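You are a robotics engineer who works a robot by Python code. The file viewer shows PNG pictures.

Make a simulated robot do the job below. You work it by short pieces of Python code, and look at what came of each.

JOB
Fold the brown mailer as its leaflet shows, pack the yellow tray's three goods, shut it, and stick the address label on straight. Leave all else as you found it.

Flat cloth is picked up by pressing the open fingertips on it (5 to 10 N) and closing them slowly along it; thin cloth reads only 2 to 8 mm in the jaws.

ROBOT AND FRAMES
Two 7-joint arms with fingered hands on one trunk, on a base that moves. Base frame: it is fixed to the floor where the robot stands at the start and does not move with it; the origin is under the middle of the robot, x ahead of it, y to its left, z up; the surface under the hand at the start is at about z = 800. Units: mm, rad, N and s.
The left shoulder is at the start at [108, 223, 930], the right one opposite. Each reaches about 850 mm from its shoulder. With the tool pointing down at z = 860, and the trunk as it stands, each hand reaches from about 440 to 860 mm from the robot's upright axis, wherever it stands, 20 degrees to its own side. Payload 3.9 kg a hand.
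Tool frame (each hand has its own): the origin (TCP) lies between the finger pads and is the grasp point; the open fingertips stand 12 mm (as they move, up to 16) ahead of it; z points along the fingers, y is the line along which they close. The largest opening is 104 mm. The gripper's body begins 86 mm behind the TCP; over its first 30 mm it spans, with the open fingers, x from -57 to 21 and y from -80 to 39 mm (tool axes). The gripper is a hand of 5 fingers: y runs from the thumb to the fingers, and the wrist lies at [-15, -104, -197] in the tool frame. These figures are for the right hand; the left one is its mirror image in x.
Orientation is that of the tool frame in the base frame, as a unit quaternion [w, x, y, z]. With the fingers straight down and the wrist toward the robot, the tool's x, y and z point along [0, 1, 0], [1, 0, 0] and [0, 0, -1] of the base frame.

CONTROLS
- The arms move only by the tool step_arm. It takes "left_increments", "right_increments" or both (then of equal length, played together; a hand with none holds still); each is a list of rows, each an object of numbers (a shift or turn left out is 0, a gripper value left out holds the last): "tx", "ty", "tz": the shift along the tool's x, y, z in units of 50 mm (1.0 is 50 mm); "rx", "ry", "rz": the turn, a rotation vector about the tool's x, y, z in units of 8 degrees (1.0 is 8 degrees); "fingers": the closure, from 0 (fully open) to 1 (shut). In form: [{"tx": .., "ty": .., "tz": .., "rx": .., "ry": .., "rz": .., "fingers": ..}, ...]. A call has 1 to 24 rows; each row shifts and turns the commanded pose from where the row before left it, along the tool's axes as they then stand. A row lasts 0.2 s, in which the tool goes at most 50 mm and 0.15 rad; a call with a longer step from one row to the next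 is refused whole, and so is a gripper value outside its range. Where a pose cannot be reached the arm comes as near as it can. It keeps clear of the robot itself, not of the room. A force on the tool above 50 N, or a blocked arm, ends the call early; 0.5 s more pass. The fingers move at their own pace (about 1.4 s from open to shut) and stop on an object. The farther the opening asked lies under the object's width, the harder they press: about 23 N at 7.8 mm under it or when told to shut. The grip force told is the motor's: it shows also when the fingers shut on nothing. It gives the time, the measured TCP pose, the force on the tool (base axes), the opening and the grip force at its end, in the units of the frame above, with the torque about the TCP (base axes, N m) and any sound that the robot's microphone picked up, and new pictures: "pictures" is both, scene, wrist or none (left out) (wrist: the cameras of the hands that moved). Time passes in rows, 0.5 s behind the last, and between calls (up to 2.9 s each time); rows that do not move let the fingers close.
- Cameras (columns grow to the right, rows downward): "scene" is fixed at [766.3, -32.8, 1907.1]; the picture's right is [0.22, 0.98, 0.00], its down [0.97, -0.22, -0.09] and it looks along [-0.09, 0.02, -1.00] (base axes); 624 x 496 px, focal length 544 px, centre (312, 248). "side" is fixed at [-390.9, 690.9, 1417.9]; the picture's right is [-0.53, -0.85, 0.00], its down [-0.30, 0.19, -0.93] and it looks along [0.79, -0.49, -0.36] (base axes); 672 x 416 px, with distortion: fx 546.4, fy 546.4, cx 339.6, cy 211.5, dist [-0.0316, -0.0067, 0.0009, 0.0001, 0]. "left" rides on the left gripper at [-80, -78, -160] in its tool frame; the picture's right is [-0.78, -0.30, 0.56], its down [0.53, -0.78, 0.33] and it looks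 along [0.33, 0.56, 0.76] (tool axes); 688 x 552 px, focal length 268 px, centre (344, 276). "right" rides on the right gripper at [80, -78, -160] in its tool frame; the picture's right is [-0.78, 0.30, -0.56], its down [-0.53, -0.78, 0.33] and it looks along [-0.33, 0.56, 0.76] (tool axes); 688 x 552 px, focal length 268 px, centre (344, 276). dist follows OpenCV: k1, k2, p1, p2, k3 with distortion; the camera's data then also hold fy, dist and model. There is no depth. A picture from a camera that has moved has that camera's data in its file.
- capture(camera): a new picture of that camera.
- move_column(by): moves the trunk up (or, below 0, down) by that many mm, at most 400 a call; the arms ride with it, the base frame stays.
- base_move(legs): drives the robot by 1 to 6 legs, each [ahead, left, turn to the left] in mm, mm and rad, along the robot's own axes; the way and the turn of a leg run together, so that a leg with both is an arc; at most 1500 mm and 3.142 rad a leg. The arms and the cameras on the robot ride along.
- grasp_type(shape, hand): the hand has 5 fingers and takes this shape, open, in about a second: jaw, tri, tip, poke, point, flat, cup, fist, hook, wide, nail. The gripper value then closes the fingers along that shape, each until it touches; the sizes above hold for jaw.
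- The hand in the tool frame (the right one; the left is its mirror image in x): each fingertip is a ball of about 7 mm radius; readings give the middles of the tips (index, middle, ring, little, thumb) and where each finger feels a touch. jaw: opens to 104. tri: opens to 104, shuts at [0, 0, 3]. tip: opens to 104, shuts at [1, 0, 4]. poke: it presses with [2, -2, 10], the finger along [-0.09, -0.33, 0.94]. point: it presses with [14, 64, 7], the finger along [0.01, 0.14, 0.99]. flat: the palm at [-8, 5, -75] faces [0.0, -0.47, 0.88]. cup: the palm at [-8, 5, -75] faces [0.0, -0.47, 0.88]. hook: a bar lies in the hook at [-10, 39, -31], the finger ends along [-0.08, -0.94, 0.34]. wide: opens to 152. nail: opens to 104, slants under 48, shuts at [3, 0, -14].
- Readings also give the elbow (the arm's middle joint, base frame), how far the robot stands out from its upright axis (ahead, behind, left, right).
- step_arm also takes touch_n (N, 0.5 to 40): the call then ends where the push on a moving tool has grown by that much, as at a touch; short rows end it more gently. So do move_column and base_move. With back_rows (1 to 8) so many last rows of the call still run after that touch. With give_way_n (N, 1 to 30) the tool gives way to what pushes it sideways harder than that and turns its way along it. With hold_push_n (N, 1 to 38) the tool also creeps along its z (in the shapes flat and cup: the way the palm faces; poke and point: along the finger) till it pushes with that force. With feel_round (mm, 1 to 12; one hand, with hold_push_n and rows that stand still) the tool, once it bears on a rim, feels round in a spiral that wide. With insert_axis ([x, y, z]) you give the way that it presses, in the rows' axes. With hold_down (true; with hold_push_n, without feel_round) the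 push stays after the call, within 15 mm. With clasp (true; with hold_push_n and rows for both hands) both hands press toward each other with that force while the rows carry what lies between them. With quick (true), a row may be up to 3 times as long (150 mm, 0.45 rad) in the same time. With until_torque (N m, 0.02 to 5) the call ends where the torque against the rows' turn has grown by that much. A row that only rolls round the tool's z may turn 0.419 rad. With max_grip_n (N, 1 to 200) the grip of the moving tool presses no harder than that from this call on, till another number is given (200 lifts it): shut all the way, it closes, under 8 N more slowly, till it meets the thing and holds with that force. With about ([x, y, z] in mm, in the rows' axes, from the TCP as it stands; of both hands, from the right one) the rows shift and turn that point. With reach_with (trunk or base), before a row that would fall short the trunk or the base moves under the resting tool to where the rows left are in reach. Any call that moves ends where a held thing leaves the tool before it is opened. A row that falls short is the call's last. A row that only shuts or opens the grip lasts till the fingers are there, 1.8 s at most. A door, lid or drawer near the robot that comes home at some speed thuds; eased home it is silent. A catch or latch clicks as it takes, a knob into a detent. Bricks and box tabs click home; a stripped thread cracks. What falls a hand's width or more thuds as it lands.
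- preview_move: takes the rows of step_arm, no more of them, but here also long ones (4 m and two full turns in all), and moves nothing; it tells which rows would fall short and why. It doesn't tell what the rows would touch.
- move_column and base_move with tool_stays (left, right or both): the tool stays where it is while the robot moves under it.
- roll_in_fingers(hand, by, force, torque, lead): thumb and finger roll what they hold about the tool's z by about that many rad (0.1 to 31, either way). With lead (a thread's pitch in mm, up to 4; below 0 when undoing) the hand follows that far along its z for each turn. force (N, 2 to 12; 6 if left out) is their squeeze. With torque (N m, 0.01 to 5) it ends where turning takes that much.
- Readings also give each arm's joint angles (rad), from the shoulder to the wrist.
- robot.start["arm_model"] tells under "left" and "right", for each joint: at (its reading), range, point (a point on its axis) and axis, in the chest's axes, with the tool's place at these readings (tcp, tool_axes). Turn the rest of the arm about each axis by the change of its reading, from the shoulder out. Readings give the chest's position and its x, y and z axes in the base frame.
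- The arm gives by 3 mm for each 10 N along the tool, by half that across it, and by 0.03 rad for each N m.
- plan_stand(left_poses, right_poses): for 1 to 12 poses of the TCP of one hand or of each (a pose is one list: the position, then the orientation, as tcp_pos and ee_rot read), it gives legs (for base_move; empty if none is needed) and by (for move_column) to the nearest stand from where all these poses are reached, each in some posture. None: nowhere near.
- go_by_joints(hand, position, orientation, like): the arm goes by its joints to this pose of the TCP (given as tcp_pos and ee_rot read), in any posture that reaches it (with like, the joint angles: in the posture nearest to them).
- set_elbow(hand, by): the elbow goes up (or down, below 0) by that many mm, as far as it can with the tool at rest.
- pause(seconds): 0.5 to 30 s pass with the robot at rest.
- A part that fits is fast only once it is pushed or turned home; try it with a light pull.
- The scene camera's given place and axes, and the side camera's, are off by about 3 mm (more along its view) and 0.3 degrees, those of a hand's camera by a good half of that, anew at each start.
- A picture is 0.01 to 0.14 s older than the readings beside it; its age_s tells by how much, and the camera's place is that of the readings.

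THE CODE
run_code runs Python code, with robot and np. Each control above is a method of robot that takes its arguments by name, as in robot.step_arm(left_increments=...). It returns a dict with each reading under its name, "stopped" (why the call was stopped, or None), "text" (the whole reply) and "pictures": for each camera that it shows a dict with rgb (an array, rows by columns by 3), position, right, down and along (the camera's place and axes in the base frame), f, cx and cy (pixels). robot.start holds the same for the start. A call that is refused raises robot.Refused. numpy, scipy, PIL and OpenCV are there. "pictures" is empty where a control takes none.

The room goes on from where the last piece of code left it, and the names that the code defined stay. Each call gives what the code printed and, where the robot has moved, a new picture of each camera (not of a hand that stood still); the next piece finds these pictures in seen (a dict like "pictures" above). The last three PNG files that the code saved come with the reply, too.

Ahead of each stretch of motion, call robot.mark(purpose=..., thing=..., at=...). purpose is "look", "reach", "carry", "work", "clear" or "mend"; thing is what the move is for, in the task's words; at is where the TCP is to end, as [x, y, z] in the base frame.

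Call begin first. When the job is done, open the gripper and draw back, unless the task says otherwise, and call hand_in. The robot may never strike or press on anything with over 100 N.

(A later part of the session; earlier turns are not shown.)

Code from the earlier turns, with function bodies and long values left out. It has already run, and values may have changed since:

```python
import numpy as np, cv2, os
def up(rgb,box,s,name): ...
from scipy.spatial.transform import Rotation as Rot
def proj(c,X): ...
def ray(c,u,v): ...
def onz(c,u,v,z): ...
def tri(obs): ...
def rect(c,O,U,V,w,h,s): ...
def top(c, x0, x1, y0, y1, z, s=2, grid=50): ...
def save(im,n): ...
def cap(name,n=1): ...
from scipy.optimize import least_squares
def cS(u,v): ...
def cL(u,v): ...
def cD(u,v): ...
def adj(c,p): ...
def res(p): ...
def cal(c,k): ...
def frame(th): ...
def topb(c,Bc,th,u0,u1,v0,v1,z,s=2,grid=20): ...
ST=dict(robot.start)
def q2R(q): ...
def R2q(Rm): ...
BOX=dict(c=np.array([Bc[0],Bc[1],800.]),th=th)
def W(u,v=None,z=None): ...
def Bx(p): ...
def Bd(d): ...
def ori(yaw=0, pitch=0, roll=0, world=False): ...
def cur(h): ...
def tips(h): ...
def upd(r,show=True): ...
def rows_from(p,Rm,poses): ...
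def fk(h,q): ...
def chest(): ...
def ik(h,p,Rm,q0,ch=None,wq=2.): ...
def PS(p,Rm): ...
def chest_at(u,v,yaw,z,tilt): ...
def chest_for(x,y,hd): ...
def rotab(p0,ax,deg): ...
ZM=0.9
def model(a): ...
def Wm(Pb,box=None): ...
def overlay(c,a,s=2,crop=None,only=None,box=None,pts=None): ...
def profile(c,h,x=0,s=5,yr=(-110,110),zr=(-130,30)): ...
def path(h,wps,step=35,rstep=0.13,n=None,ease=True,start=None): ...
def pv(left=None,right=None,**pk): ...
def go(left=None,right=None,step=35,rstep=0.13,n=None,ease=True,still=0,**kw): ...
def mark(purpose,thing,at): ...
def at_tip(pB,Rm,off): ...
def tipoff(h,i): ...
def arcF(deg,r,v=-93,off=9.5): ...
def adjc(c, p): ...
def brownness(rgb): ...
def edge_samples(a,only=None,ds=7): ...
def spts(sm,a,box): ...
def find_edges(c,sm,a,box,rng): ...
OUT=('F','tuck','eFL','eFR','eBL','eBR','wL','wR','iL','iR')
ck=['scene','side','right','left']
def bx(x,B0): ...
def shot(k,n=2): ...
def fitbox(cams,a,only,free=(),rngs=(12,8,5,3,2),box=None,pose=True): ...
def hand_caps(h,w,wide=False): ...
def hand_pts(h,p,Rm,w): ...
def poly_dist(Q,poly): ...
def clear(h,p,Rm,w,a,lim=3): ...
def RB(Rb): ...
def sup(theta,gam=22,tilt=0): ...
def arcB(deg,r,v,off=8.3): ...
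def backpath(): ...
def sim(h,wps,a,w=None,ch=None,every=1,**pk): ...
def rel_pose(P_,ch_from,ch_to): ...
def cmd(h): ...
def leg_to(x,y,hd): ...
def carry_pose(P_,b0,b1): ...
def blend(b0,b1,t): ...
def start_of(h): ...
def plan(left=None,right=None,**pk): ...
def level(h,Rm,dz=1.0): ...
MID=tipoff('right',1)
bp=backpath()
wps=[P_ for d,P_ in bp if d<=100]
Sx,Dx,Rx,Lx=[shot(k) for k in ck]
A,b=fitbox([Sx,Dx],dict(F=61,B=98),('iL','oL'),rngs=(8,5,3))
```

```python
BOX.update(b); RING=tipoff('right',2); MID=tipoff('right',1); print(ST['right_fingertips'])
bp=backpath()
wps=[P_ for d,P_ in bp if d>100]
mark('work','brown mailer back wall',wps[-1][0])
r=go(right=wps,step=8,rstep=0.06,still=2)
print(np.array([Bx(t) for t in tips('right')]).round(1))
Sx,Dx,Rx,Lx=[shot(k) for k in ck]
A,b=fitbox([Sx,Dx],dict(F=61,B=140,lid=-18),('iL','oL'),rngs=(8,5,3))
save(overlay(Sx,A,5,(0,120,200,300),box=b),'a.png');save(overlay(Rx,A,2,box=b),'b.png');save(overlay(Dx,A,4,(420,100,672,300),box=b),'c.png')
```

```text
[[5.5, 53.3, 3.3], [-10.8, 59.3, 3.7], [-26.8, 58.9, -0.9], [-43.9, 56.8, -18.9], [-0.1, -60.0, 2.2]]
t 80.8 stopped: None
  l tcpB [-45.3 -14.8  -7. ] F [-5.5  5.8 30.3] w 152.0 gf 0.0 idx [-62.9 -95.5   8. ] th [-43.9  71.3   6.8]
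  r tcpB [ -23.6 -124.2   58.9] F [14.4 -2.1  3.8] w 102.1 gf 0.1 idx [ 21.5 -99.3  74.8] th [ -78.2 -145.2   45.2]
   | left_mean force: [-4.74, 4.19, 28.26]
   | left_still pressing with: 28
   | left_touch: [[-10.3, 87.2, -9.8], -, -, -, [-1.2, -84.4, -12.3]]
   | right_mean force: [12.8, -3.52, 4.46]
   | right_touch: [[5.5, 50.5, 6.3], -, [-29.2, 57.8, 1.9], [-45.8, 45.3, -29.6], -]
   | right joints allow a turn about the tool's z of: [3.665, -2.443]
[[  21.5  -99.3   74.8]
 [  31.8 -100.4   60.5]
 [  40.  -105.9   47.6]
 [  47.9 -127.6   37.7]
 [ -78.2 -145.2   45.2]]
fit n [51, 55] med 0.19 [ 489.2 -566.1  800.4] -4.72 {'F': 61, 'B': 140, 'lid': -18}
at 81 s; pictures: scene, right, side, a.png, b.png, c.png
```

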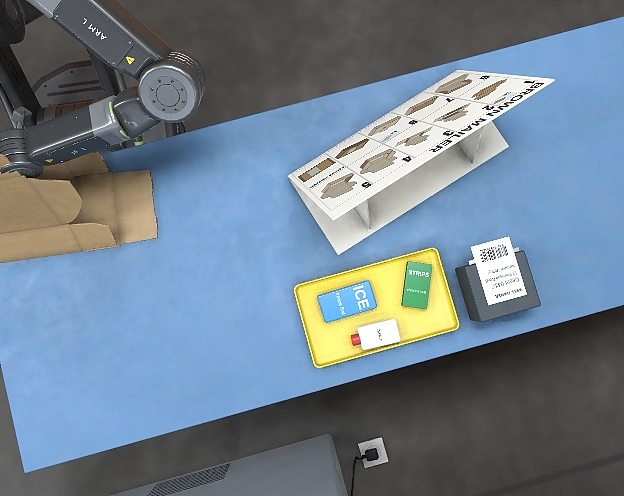

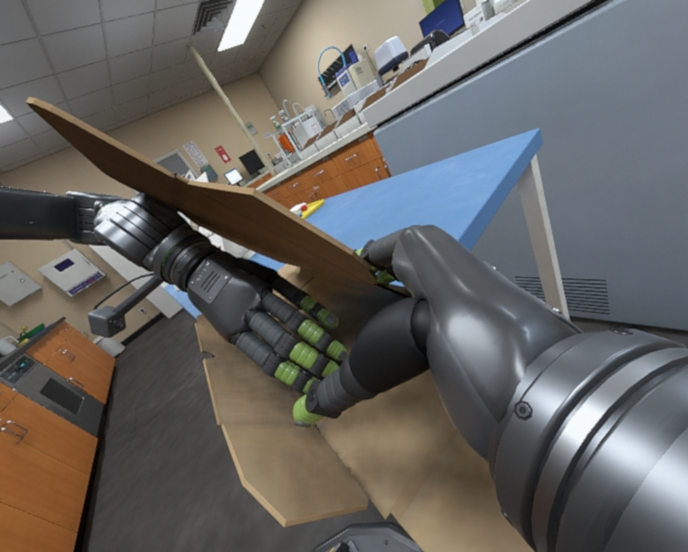

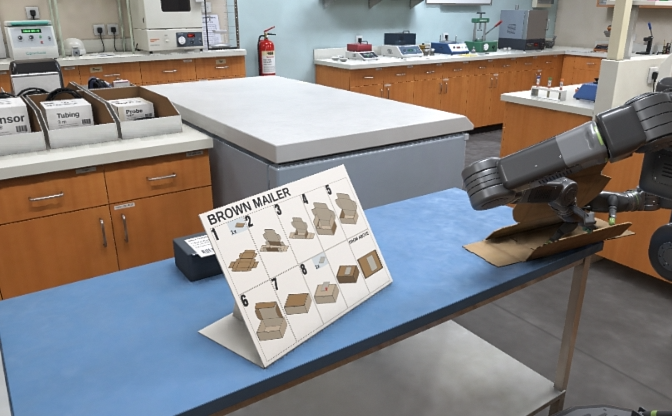

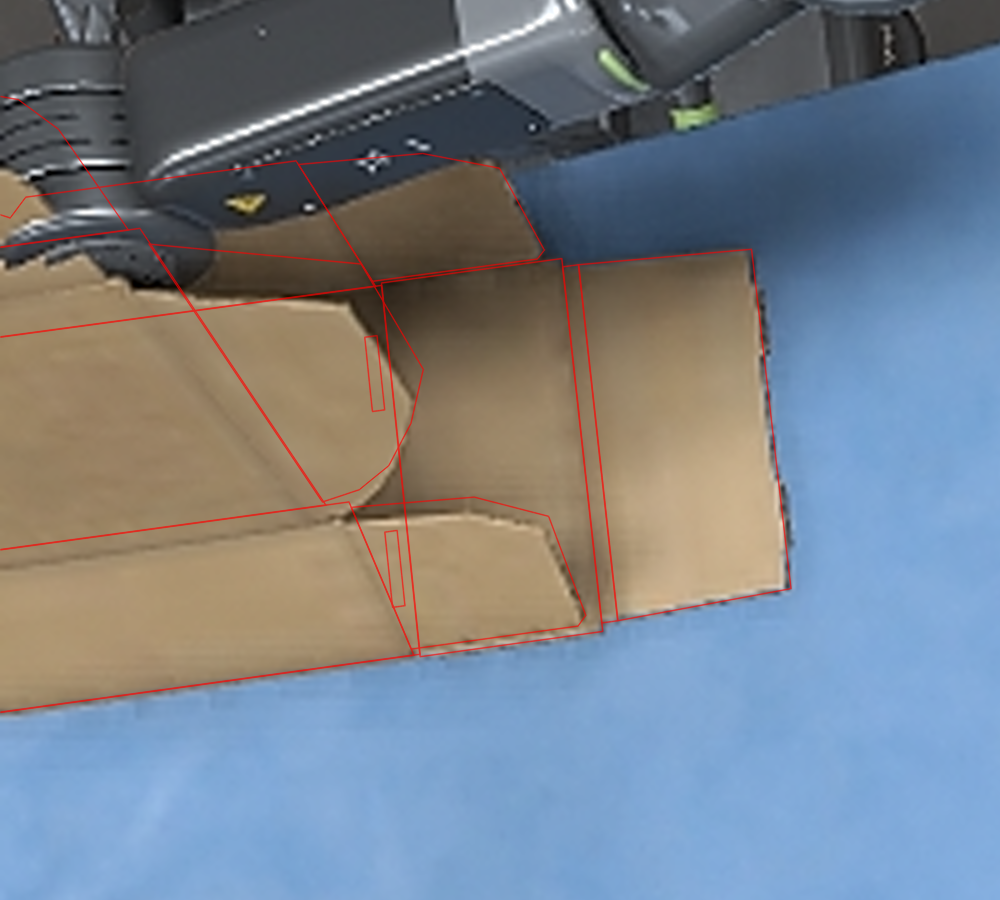

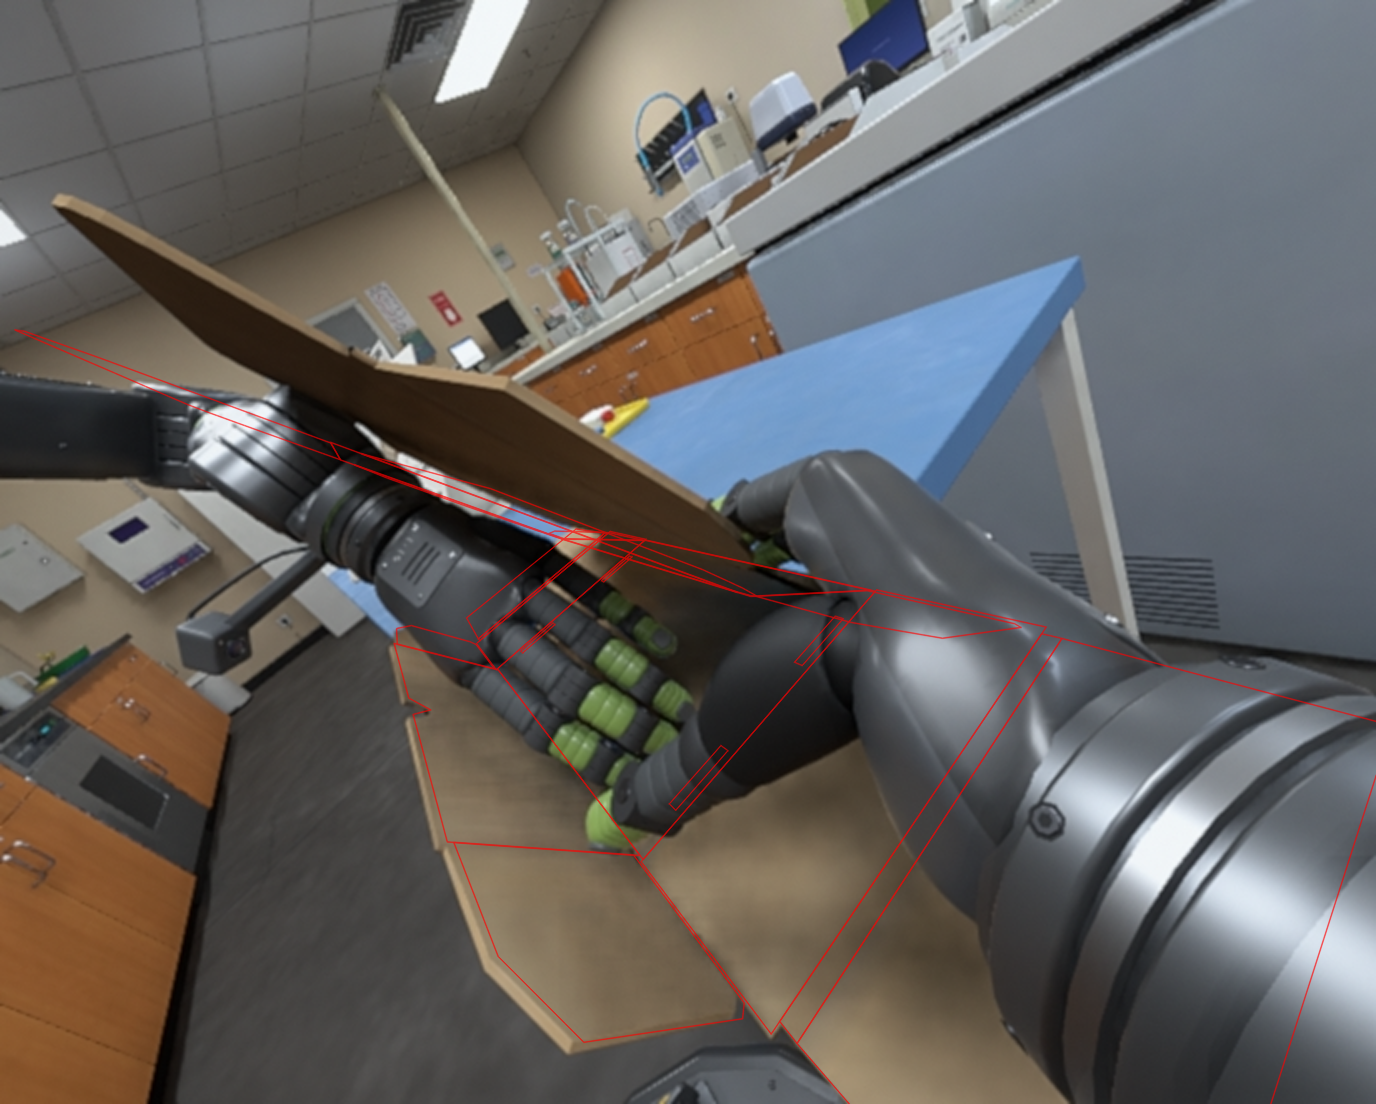

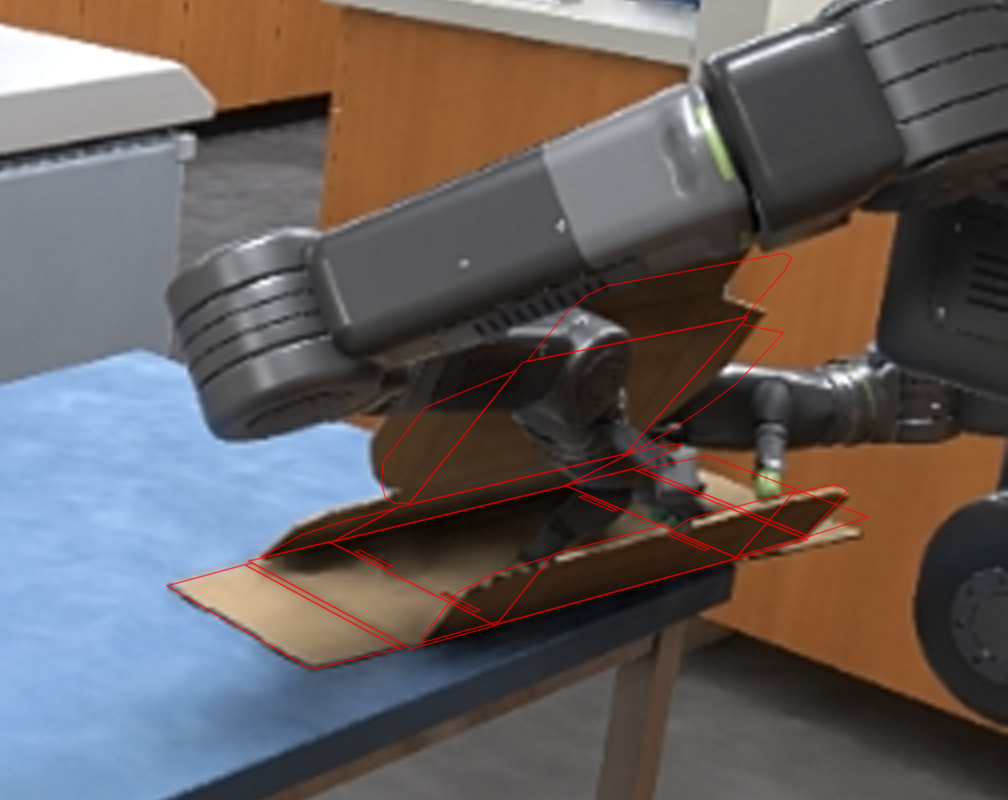

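```python
def fitpts(obs,a,free,box=None,pose=False):
    box=box or BOX
    def un(x):
        aa=dict(a)
        for n_,d in zip(free,x): aa[n_]=a.get(n_,0)+d
        return aa,(bx(x[-3:],box) if pose else box)
    def f(x):
        aa,bb=un(x); T=model(aa)[1]
        return np.concatenate([proj(c,Wm((T[k]@[uv[0],uv[1],ZM,1])[:3],bb))-px for c,k,uv,px in obs])
    so=least_squares(f,np.zeros(len(free)+3*pose),loss='soft_l1',x_scale=np.r_[[1.]*len(free),[1,1,.01]*pose]); aa,bb=un(so.x)
    print({k:round(float(v),1) for k,v in aa.items()},bb['c'].round(1),round(np.degrees(bb['th']),2),so.fun.round(1)); return aa,bb
BOX.update(b)
s5=lambda u,v:np.array([u/5,120+v/5]); r2=lambda u,v:np.array([u/2,v/2])
obs=[(Sx,'B',(150,115.5),s5(352,517)),(Sx,'eBL',(131.6,187.5),s5(546,530)),(Sx,'eBL',(144.6,162.5),s5(475,512)),(Sx,'wL',(270,170.5),s5(350,303)),(Sx,'wL',(215,170.5),s5(412,398)),(Sx,'lid',(299.5,106.5),s5(128,283)),
(Rx,'wR',(270,-170.5),r2(508,381)),(Rx,'lid',(299.5,-106.5),r2(356,352)),(Rx,'tuck',(360,-96),r2(58,200))]
A,_=fitpts(obs,dict(F=61,B=134,lid=-20),('B','lid','tuck','wR','wL','eBL'))
print(clear('left',*cur('left'),150,A,lim=25)); print(clear('right',*cur('right'),104,A,lim=6))
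save(overlay(Rx,A,2),'b.png'); print(ST['right_moment'],ST['left_moment'])
```

```text
{'F': 61.0, 'B': 127.8, 'lid': -9.7, 'tuck': -1.0, 'wR': 1.8, 'wL': 1.5, 'eBL': 3.3} [ 489.2 -566.1  800.4] -4.72 [-2.5  1.9 -0.3 -0.5 -1.4  0.6 -0.3 -0.3  0.3  0.3 -1.3 -1.7  2.6  0.5
 -1.3 -0.9  2.7  0.7]
{'idx/base': -6, 'mid/base': -2, 'ring/base': 6, 'thP/base': 11, 'th/base': -9, 'idxP/F': 19, 'idx/F': 13, 'thB/F': 22, 'th/F': 25, 'palm/F': 20, 'litP/lid': 23, 'palm/lid': 20, 'flange/lid': 12, 'wrist/lid': -4, 'flange/tuck': 21, 'wrist/tuck': -6, 'wrist/wL': 0, 'idx/eFR': 22, 'idx/oR': 14, 'mid/oR': 13, 'ring/oR': 16}
{'mid/B': -2, 'ring/B': -5, 'lit/B': 3, 'idx/lid': 1, 'mid/lid': -2, 'mid/eBR': 3, 'ringP/eBR': -2, 'ring/eBR': -4, 'litP/eBR': -5, 'lit/eBR': -4, 'palm/eBR': -3, 'idx/wR': 3, 'mid/wR': 0}
[0.06, -0.32, -0.27] [0.26, 0.14, -0.25]
at 81 s; pictures: b.png
```

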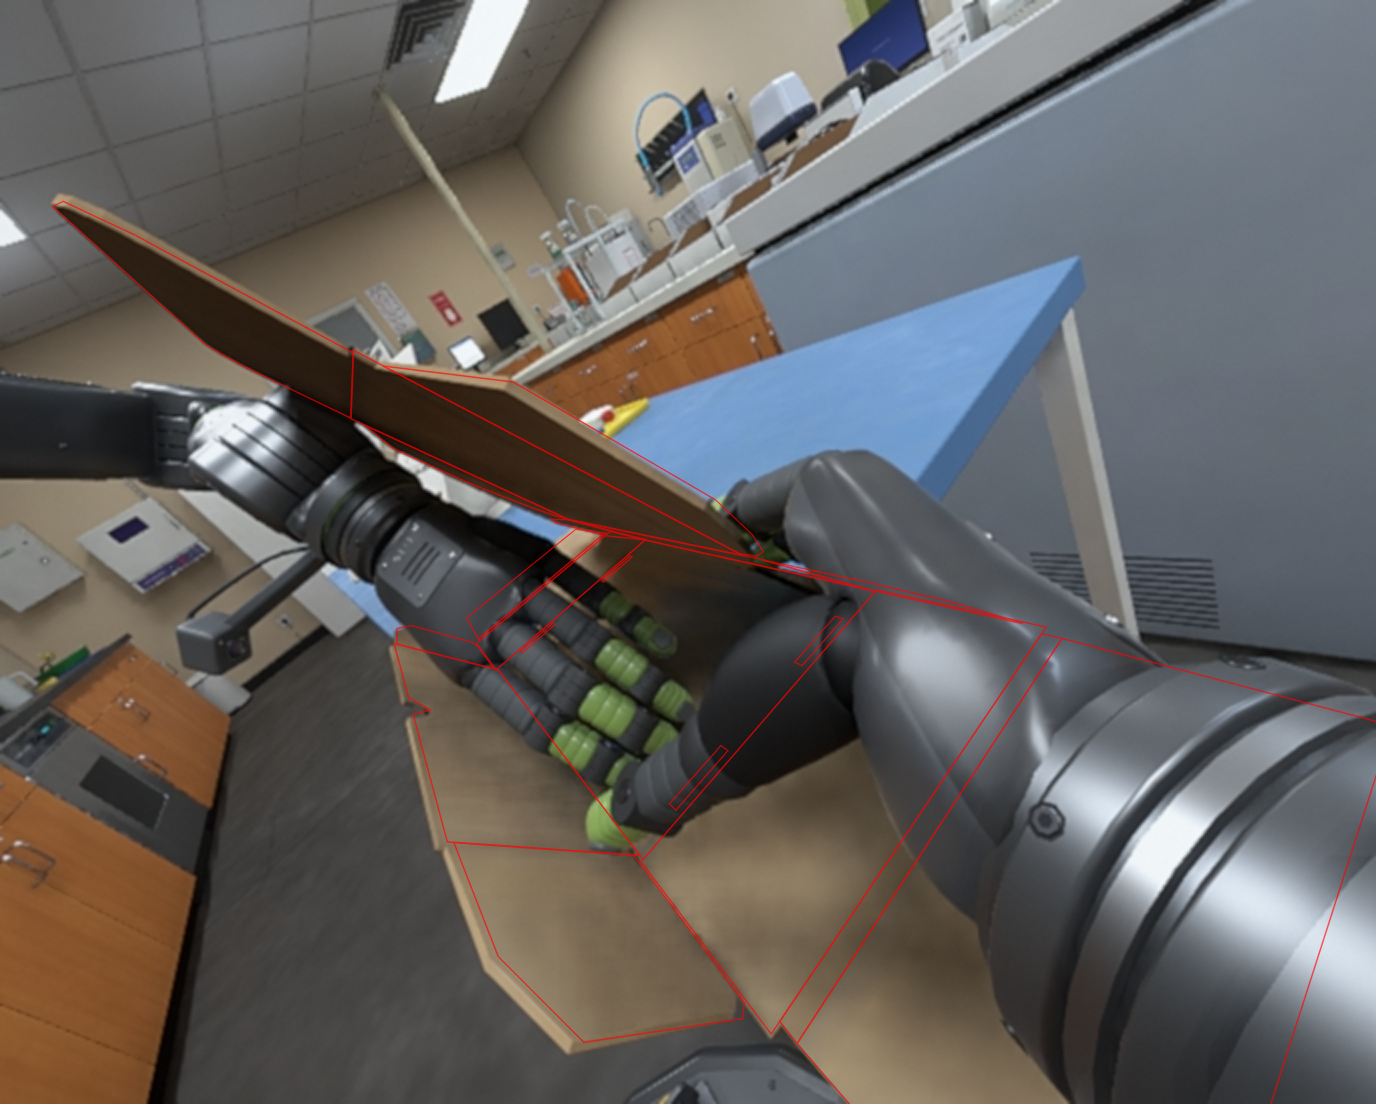

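```python
tl=tips('left'); ax=(tl[4]-tl[0]); ax/=np.linalg.norm(ax); piv=(tl[4]+tl[0])/2
p,Rm=cur('left'); M=Rot.from_rotvec(-ax*np.radians(15)).as_matrix(); P2=(piv+M@(p-piv),M@Rm)
print(Bd(P2[1][:,2]),clear('left',*P2,150,dict(F=61,B=142,lid=-8),lim=8))
rows=path('left',[P2],rstep=0.06)[0]
mark('work','brown mailer (hold the base down)',P2[0])
ia=[float(x) for x in Rm.T@[0,0,-1]]
try: r=upd(robot.step_arm(left_increments=rows+[{'tz':0.}]*2,hold_push_n=26,hold_down=True,insert_axis=ia))
except robot.Refused as e:
    print('refused',e); r=upd(robot.step_arm(left_increments=rows+[{'tz':0.}]*2,hold_push_n=26,hold_down=True))
Sx,Dx,Rx,Lx=[shot(k) for k in ck]
A,b=fitbox([Sx,Dx],dict(F=61,B=136,lid=-5),('iL','oL'),rngs=(8,5,3))
save(overlay(Sx,A,5,(0,120,200,300),box=b),'a.png');save(overlay(Rx,A,2,box=b),'b.png')
```

```text
[ 0.51415847 -0.06135242 -0.85549807] {'idx/base': -5, 'mid/base': 3, 'th/base': -8, 'palm/F': 2, 'litP/lid': 2, 'palm/lid': -1, 'flange/lid': -9, 'wrist/lid': -4, 'flange/tuck': -8, 'wrist/tuck': -27, 'wrist/wL': 3}
t 83.0 stopped: None
  l tcpB [-41.2 -15.5  -3.1] F [-6.1  3.1 26.1] w 151.9 gf 0.1 idx [-57.3 -95.4   9.9] th [-44.8  69.6   9.7]
  r tcpB [ -18.7 -123.6   58.7] F [10.8 -3.3  4.1] w 101.9 gf 0.0 idx [ 23.8 -95.9  73.6] th [ -72.5 -146.4   44.8]
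   | left_mean force: [-6.91, 3.35, 25.46]
   | left_still pressing with: 26
   | left_touch: [[-6.9, 87.0, -8.8], -, -, -, [-2.4, -85.0, -11.7]]
   | right_mean force: [11.75, -3.2, 4.74]
   | right_touch: [-, -, [-28.9, 54.7, 2.0], [-47.8, 31.0, -51.0], -]
   | left joints allow a turn about the tool's z of: [4.014, -1.396]
fit n [50, 57] med 0.2 [ 488.7 -566.3  800.4] -5.07 {'F': 61, 'B': 136, 'lid': -5}
at 83 s; pictures: scene, left, side, a.png, b.png
```

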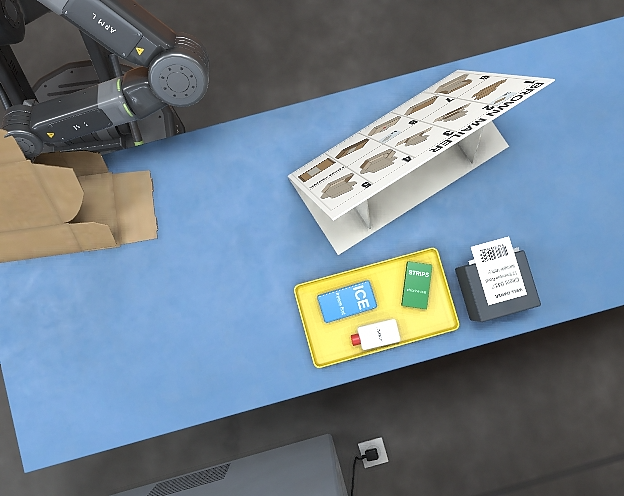

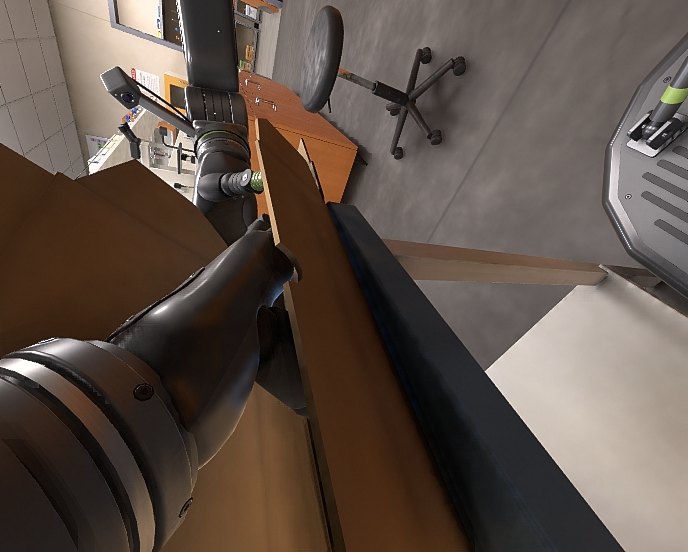

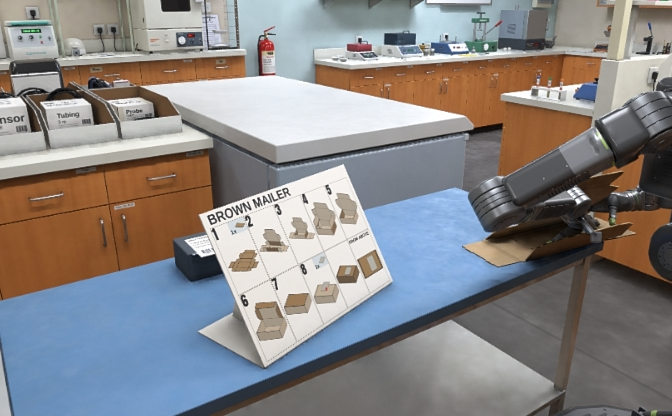

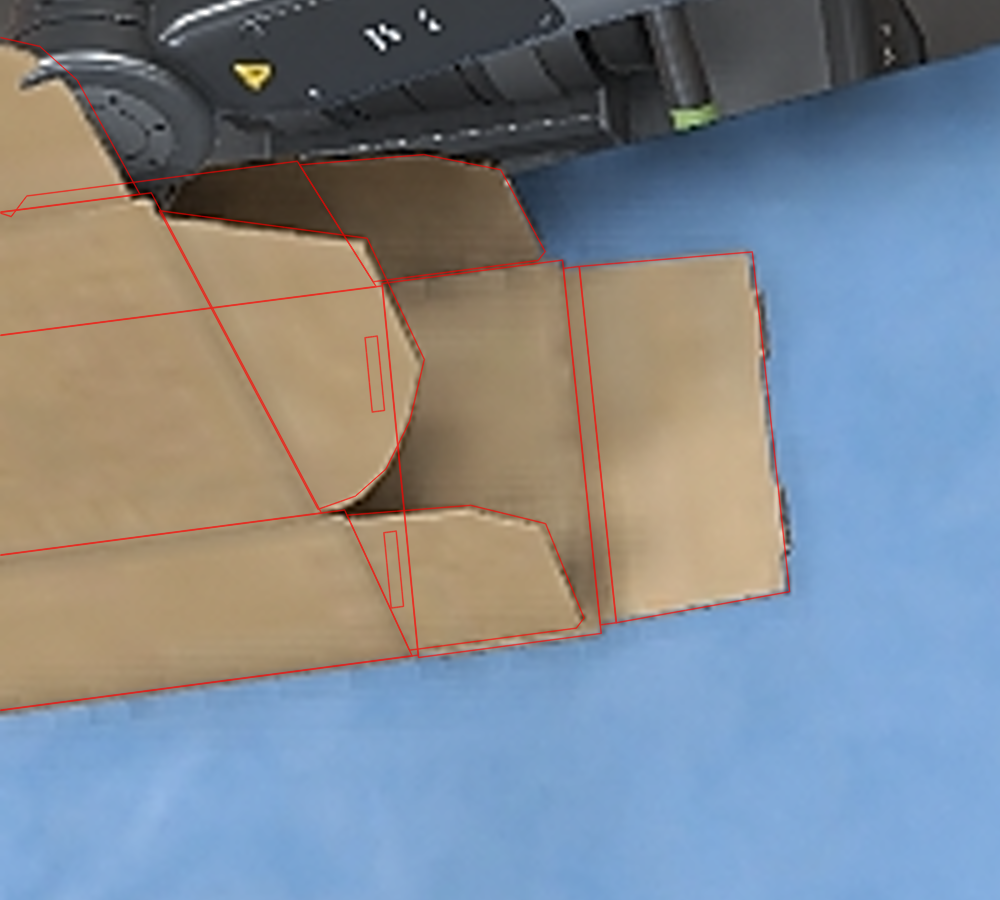

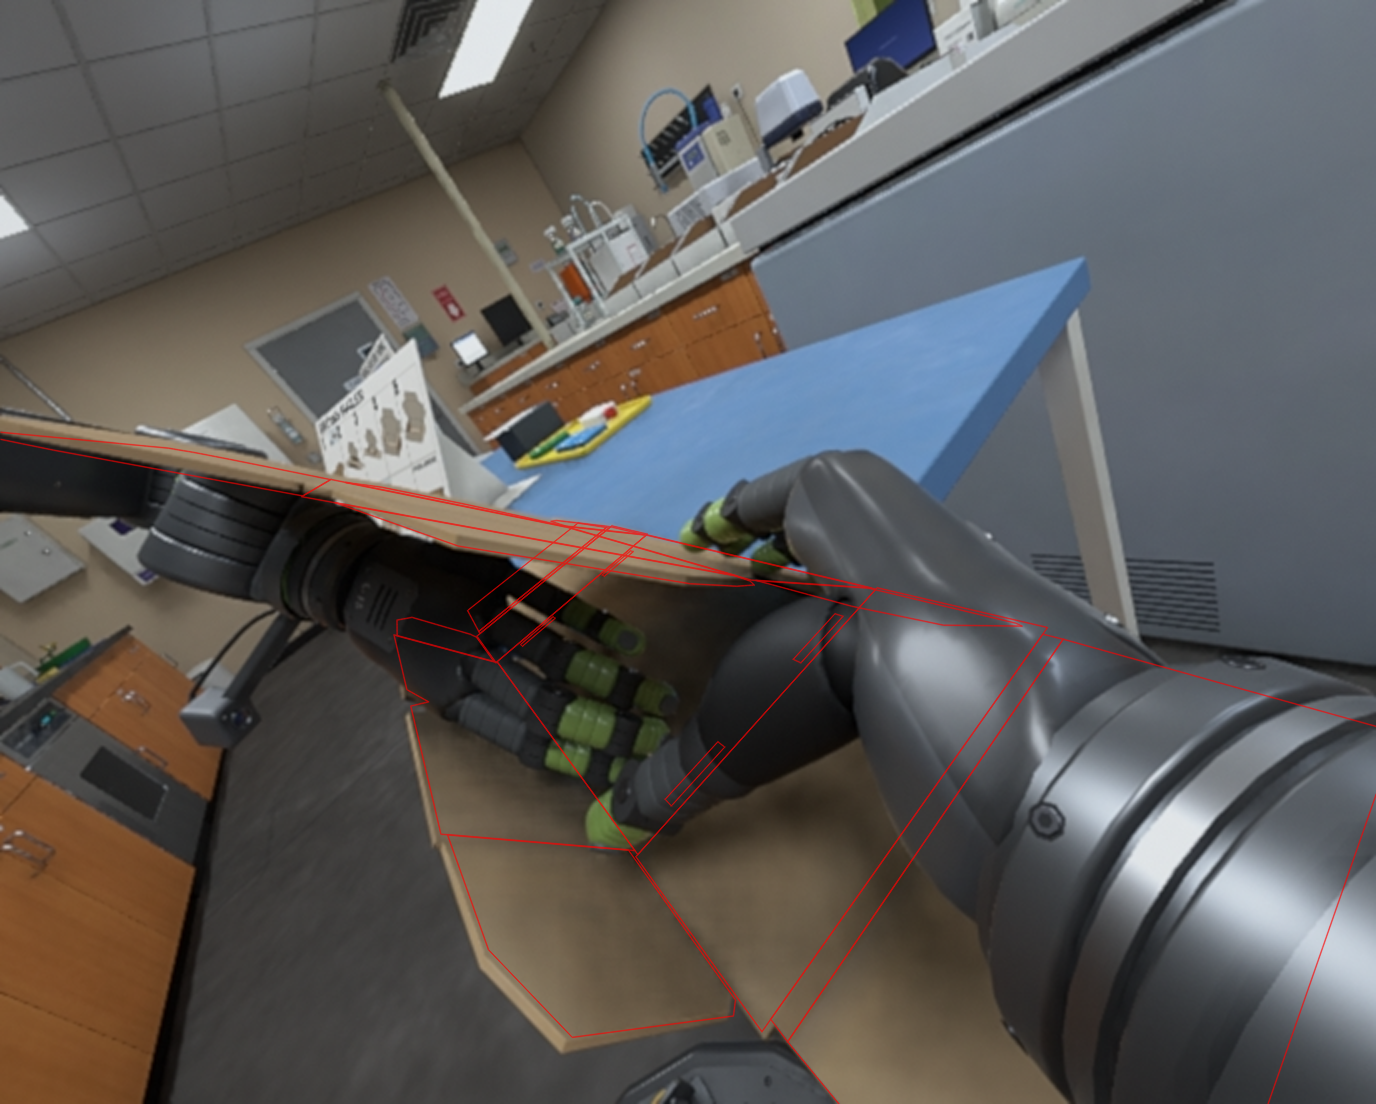

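```python
BOX.update(b); RING=np.array([-28,59.5,0]); MID=np.array([-11,59.3,3.7])
bp=backpath()
wps=[P_ for d,P_ in bp if d in(124,112,100)][::-1]+[at_tip(arcB(d,64,-106),sup(hr),MID) for d,hr in((85,88),(70,80),(56,72))]
mark('clear','brown mailer back wall',wps[-1][0])
r=go(right=wps,step=14,rstep=0.1,still=2)
print(np.array([Bx(t) for t in tips('right')]).round(1))
Sx,Dx,Rx,Lx=[shot(k) for k in ck]
A,b=fitbox([Sx,Dx],dict(F=61,B=68,lid=-3),('iL','oL'),rngs=(8,5,3))
A,b=fitbox([Sx,Dx],A,('iL','oL','eBL','wL','tuck','lid'),free=('B','lid'),box=b,rngs=(12,8,5,3))
save(overlay(Sx,A,5,(0,120,200,350),box=b),'a.png');save(overlay(Rx,A,2,box=b),'b.png')
```

```text
t 86.7 stopped: None
  l tcpB [-37.8 -13.4  -3.6] F [-3.   2.4 24.3] w 151.8 gf 0.0 idx [-53.9 -93.9   7.8] th [-41.9  71.9   7.1]
  r tcpB [  71.2 -130.5   76.6] F [-0.2 -0.8 -0.9] w 104.0 gf 0.0 idx [ 123.8 -105.9   64.5] th [  18.1 -151.4   95.2]
   | left_mean force: [-3.25, 2.53, 24.81]
   | left_still pressing with: 26
   | left_touch: [[-10.2, 88.4, -8.9], -, -, -, [-2.4, -84.2, -12.7]]
   | right_mean force: [0.06, -0.16, -0.02]
   | right joints allow a turn about the tool's z of: [2.094, -1.222]
[[ 123.8 -105.9   64.5]
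 [ 118.  -104.5   48.7]
 [ 113.7 -106.9   31.4]
 [ 110.9 -126.5   17.5]
 [  18.1 -151.4   95.2]]
fit n [41, 49] med 0.21 [ 487.7 -566.2  800.4] -5.3 {'F': 61, 'B': 68, 'lid': -3}
fit n [91, 51] med 0.19 [ 489.3 -566.2  800.4] -4.88 {'F': 61, 'B': np.float64(62.6), 'lid': np.float64(1.2)}
at 87 s; pictures: scene, right, side, a.png, b.png
```

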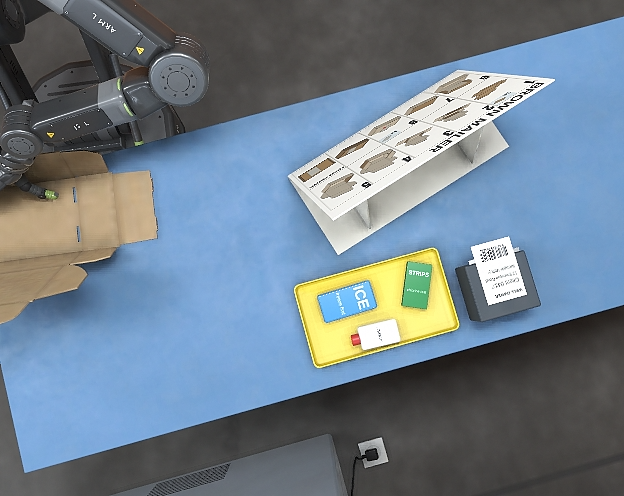

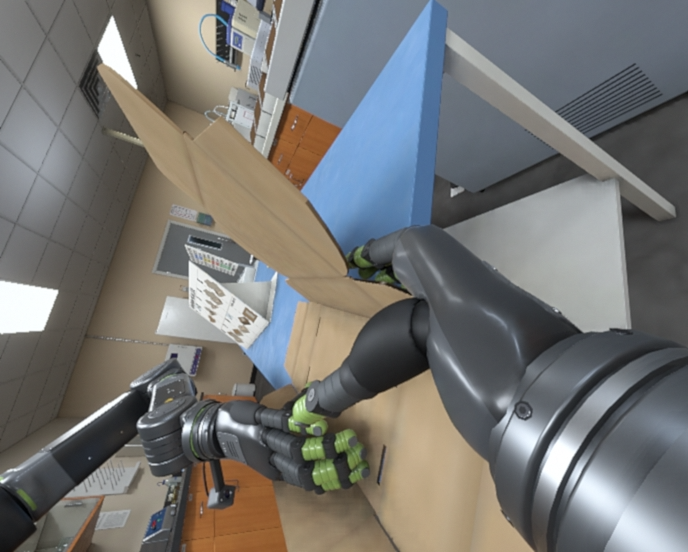

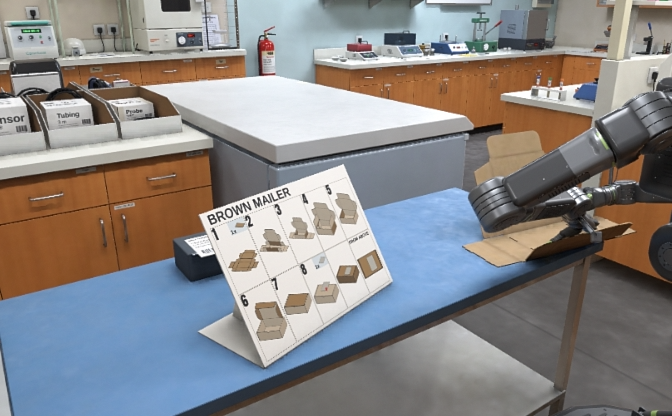

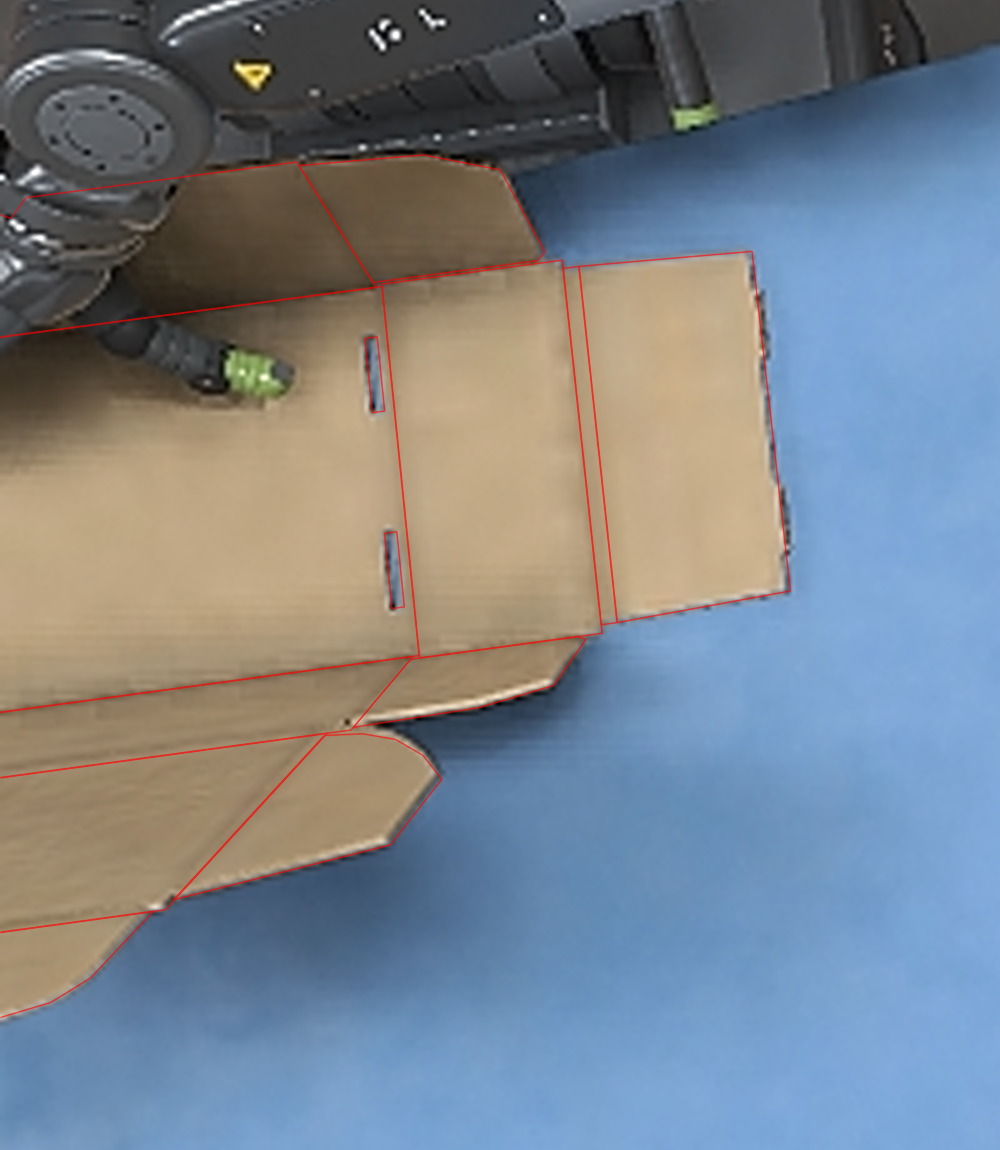

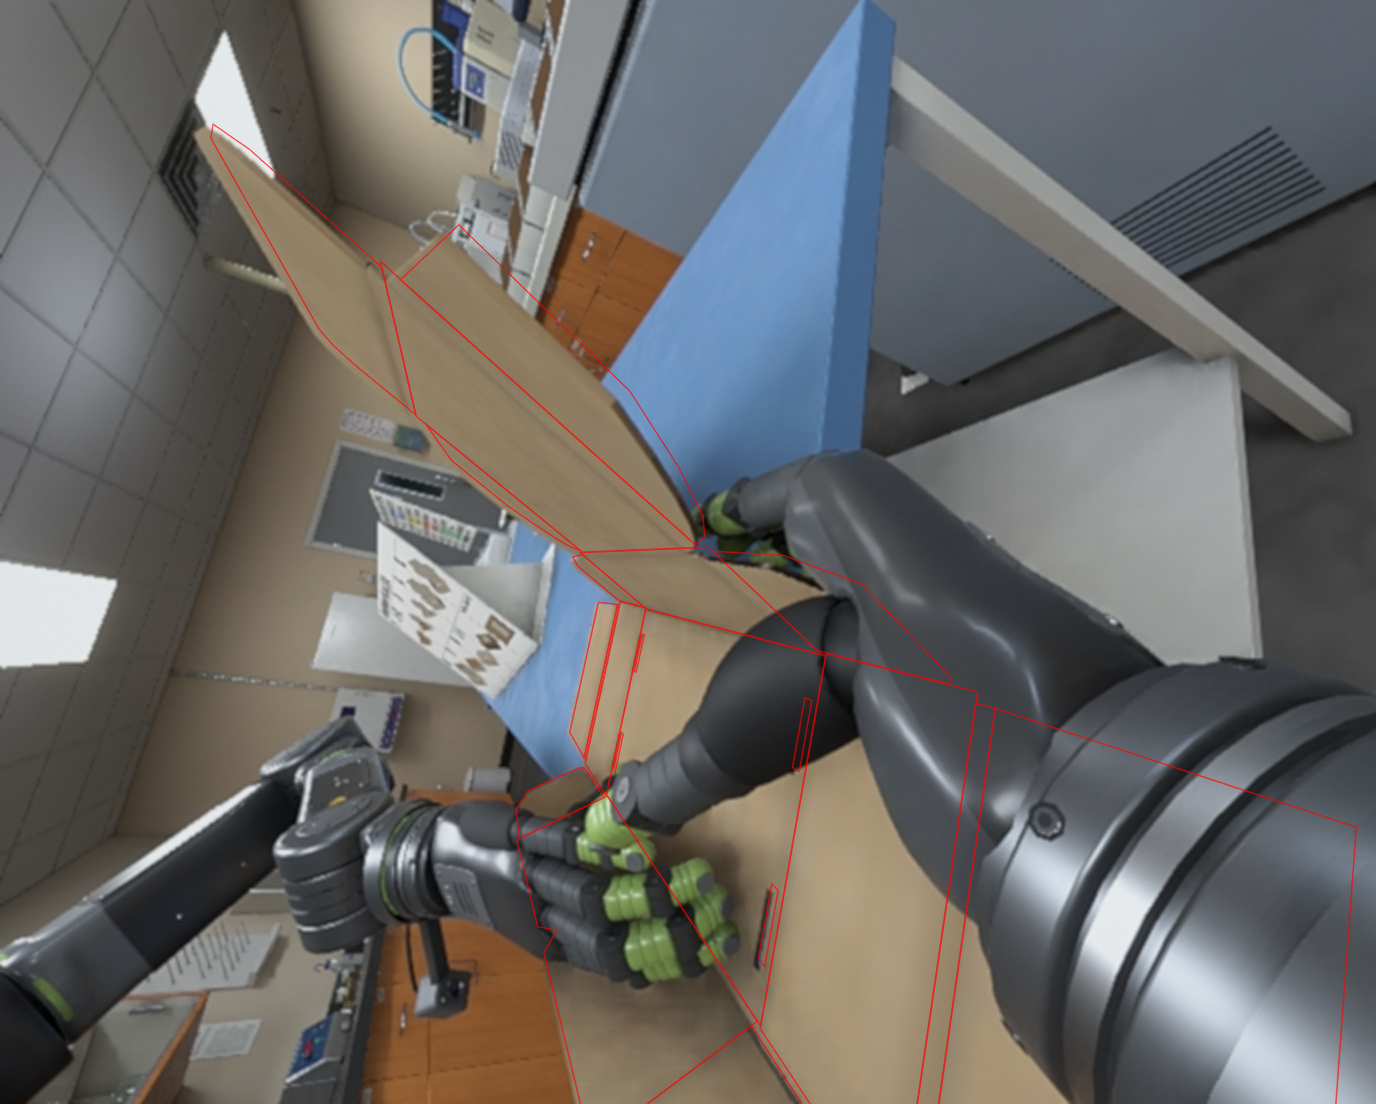

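```python
BOX.update(b); ANG=dict(F=61,B=62)
WIDE_L=np.array([[-6.2,82.5,-13.],[11,82.5,-13.],[27,81.5,-15.],[44.6,75,-34.],[-1,-83,-15.4]])
def jawtip(i,w,h='right'):
    y=w/2+7; z=min(4.,-82+np.sqrt(89.6**2-(y-30)**2))
    t=[(6,y,z-1),(-11,y+1,z),(-28,y+1,z-4),(-43,y,z-22),(0,-y,z-2)][i]; return np.array(t,float)*[1 if h=='right' else -1,1,1]
def jw(pB,Rm,i,w,h='right'): return at_tip(pB,Rm,jawtip(i,w,h))+(1-w/104,)
RH3=ori(-90,1.0,0)
H3=lambda z:at_tip((3,3,z),RH3,WIDE_L[0])
Lw=[(cur('left')[0]+[0,0,14],None),H3(17)]
Rw=[jw((122,-140,58),sup(76,22,12),0,100),jw((114,-166,46),sup(80,22,22),0,90)]
sim('right',Rw,ANG,step=20)
ear=[(( 95,-168,46),sup(82,20,25),75,8,68),((72,-165,49),sup(85,14,25),62,30,74),((55,-153,52),sup(86,10,25),55,52,73),((46,-128,55),sup(86,8,25),55,86,64),((51,-103,55),sup(86,8,25),55,115,57),((65,-82,55),sup(86,8,25),55,135,52)]
for pB,Rm,w,ph,be in ear:
    P_=jw(pB,Rm,0,w); print(pB,clear('right',P_[0],P_[1],w,dict(F=61,B=be,eBR=ph)),round(ik('right',P_[0],P_[1],np.array(ST['right_joint angles']))[1],1))
```

```text
0 [  71. -138.   76.] 0.0 [ 0.4  0.6 -0.6  1.4  2.3 -0.9  0.1] low palm 6 {}
1 [  71. -152.   72.] 0.0 [ 0.4  0.7 -0.7  1.4  2.2 -0.9  0.1] low lit 8 {}
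2 [  70. -166.   68.] 0.0 [ 0.4  0.8 -0.7  1.5  2.2 -0.9  0.2] low lit 6 {}
3 [  68. -179.   61.] 0.0 [ 0.4  0.8 -0.7  1.5  2.1 -0.9  0.2] low lit 3 {}
4 [  67. -186.   56.] 0.0 [ 0.4  0.8 -0.7  1.5  2.1 -0.9  0.2] low lit 0 {}
(95, -168, 46) {'idx/eBR': -1} 0.0
(72, -165, 49) {'idx/eBR': 1} 0.0
(55, -153, 52) {'idx/eBR': -1} 0.1
(46, -128, 55) {'idx/eBR': 1} 0.1
(51, -103, 55) {'idx/eBR': 2} 0.1
(65, -82, 55) {'idx/eBR': -2, 'mid/eBR': -4, 'ring/eBR': -3} 0.1
at 87 s; pictures: none, as the robot has not moved
```

```python
Rw=[jw((122,-140,59),sup(76,22,12),0,100),jw((115,-166,49),sup(80,22,23),0,90)]
mark('reach','brown mailer right back ear',Rw[-1][0])
tl=tips('left')
Lw=[(cur('left')[0]+[0,0,15],None),H3(16)]
r=go(left=Lw,right=Rw,step=25)
print(np.array([Bx(t) for t in tips('left')]).round(1))
def press(h,n,thing='brown mailer (hold the base down)',dz=1.0,still=4):
    p,Rm=cur(h); R2_,zl=level(h,Rm,dz); p2=p.copy(); p2[2]=800.4+10-zl
    mark('work',thing,p2)
    return upd(robot.step_arm(**{h+'_increments':path(h,[(p2,R2_)],step=12,ease=False)[0]+[{'tz':0.}]*still},hold_push_n=n,hold_down=True))
r=press('left',18)
Sx,Dx,Rx,Lx=[shot(k) for k in ck]
A,b=fitbox([Sx,Dx,Lx],ANG,('iL','oL','eBL','wL','tuck','lid','F','eFL'),free=('B','lid','F'),rngs=(8,5,3))
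save(overlay(Lx,A,2,box=b),'a.png');save(overlay(Rx,A,2,box=b),'b.png')
```

```text
t 89.3 stopped: None
  l tcpB [ 7.9 85.8  2.1] F [0.6 0.2 0.6] w 151.9 gf 0.1 idx [ 1.3  3.5 18.2] th [  8.3 169.   16.9]
  r tcpB [  67.8 -187.    56.7] F [ 0.9 -0.1 -0.3] w 91.5 gf 0.0 idx [ 110.3 -166.5   46.4] th [  18.  -199.1   71.5]
   | left joints allow a turn about the tool's z of: [2.967, -2.269]
   | right joints allow a turn about the tool's z of: [2.443, -1.571]
[[  1.3   3.5  18.2]
 [ 18.5   3.5  16.3]
 [ 34.3   2.5  20.2]
 [ 54.    8.8  40.2]
 [  8.3 169.   16.9]]
t 90.7 stopped: None
  l tcpB [ 8.6 84.5 -5.9] F [-0.5  3.  19.3] w 151.9 gf 0.0 idx [2.9 2.1 9.8] th [  8.2 169.1   8.8]
  r tcpB [  66.2 -185.6   58.2] F [ 0.3 -0.1 -0.1] w 91.6 gf 0.1 idx [ 107.7 -165.7   46.1] th [  16.4 -197.6   73. ]
   | left_mean force: [-0.15, 3.02, 17.98]
   | left_still pressing with: 18
   | left_touch: [-, [8.0, 89.1, -7.1], -, -, [0.1, -84.3, -9.9]]
   | right_mean force: [0.04, 0.01, -0.16]
   | left joints allow a turn about the tool's z of: [2.967, -2.443]
fit n [85, 123, 7] med 0.28 [ 486.9 -565.7  800.4] -5.54 {'F': np.float64(33.0), 'B': np.float64(62.3), 'lid': np.float64(0.9)}
at 91 s; pictures: scene, right, left, side, a.png, b.png
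```

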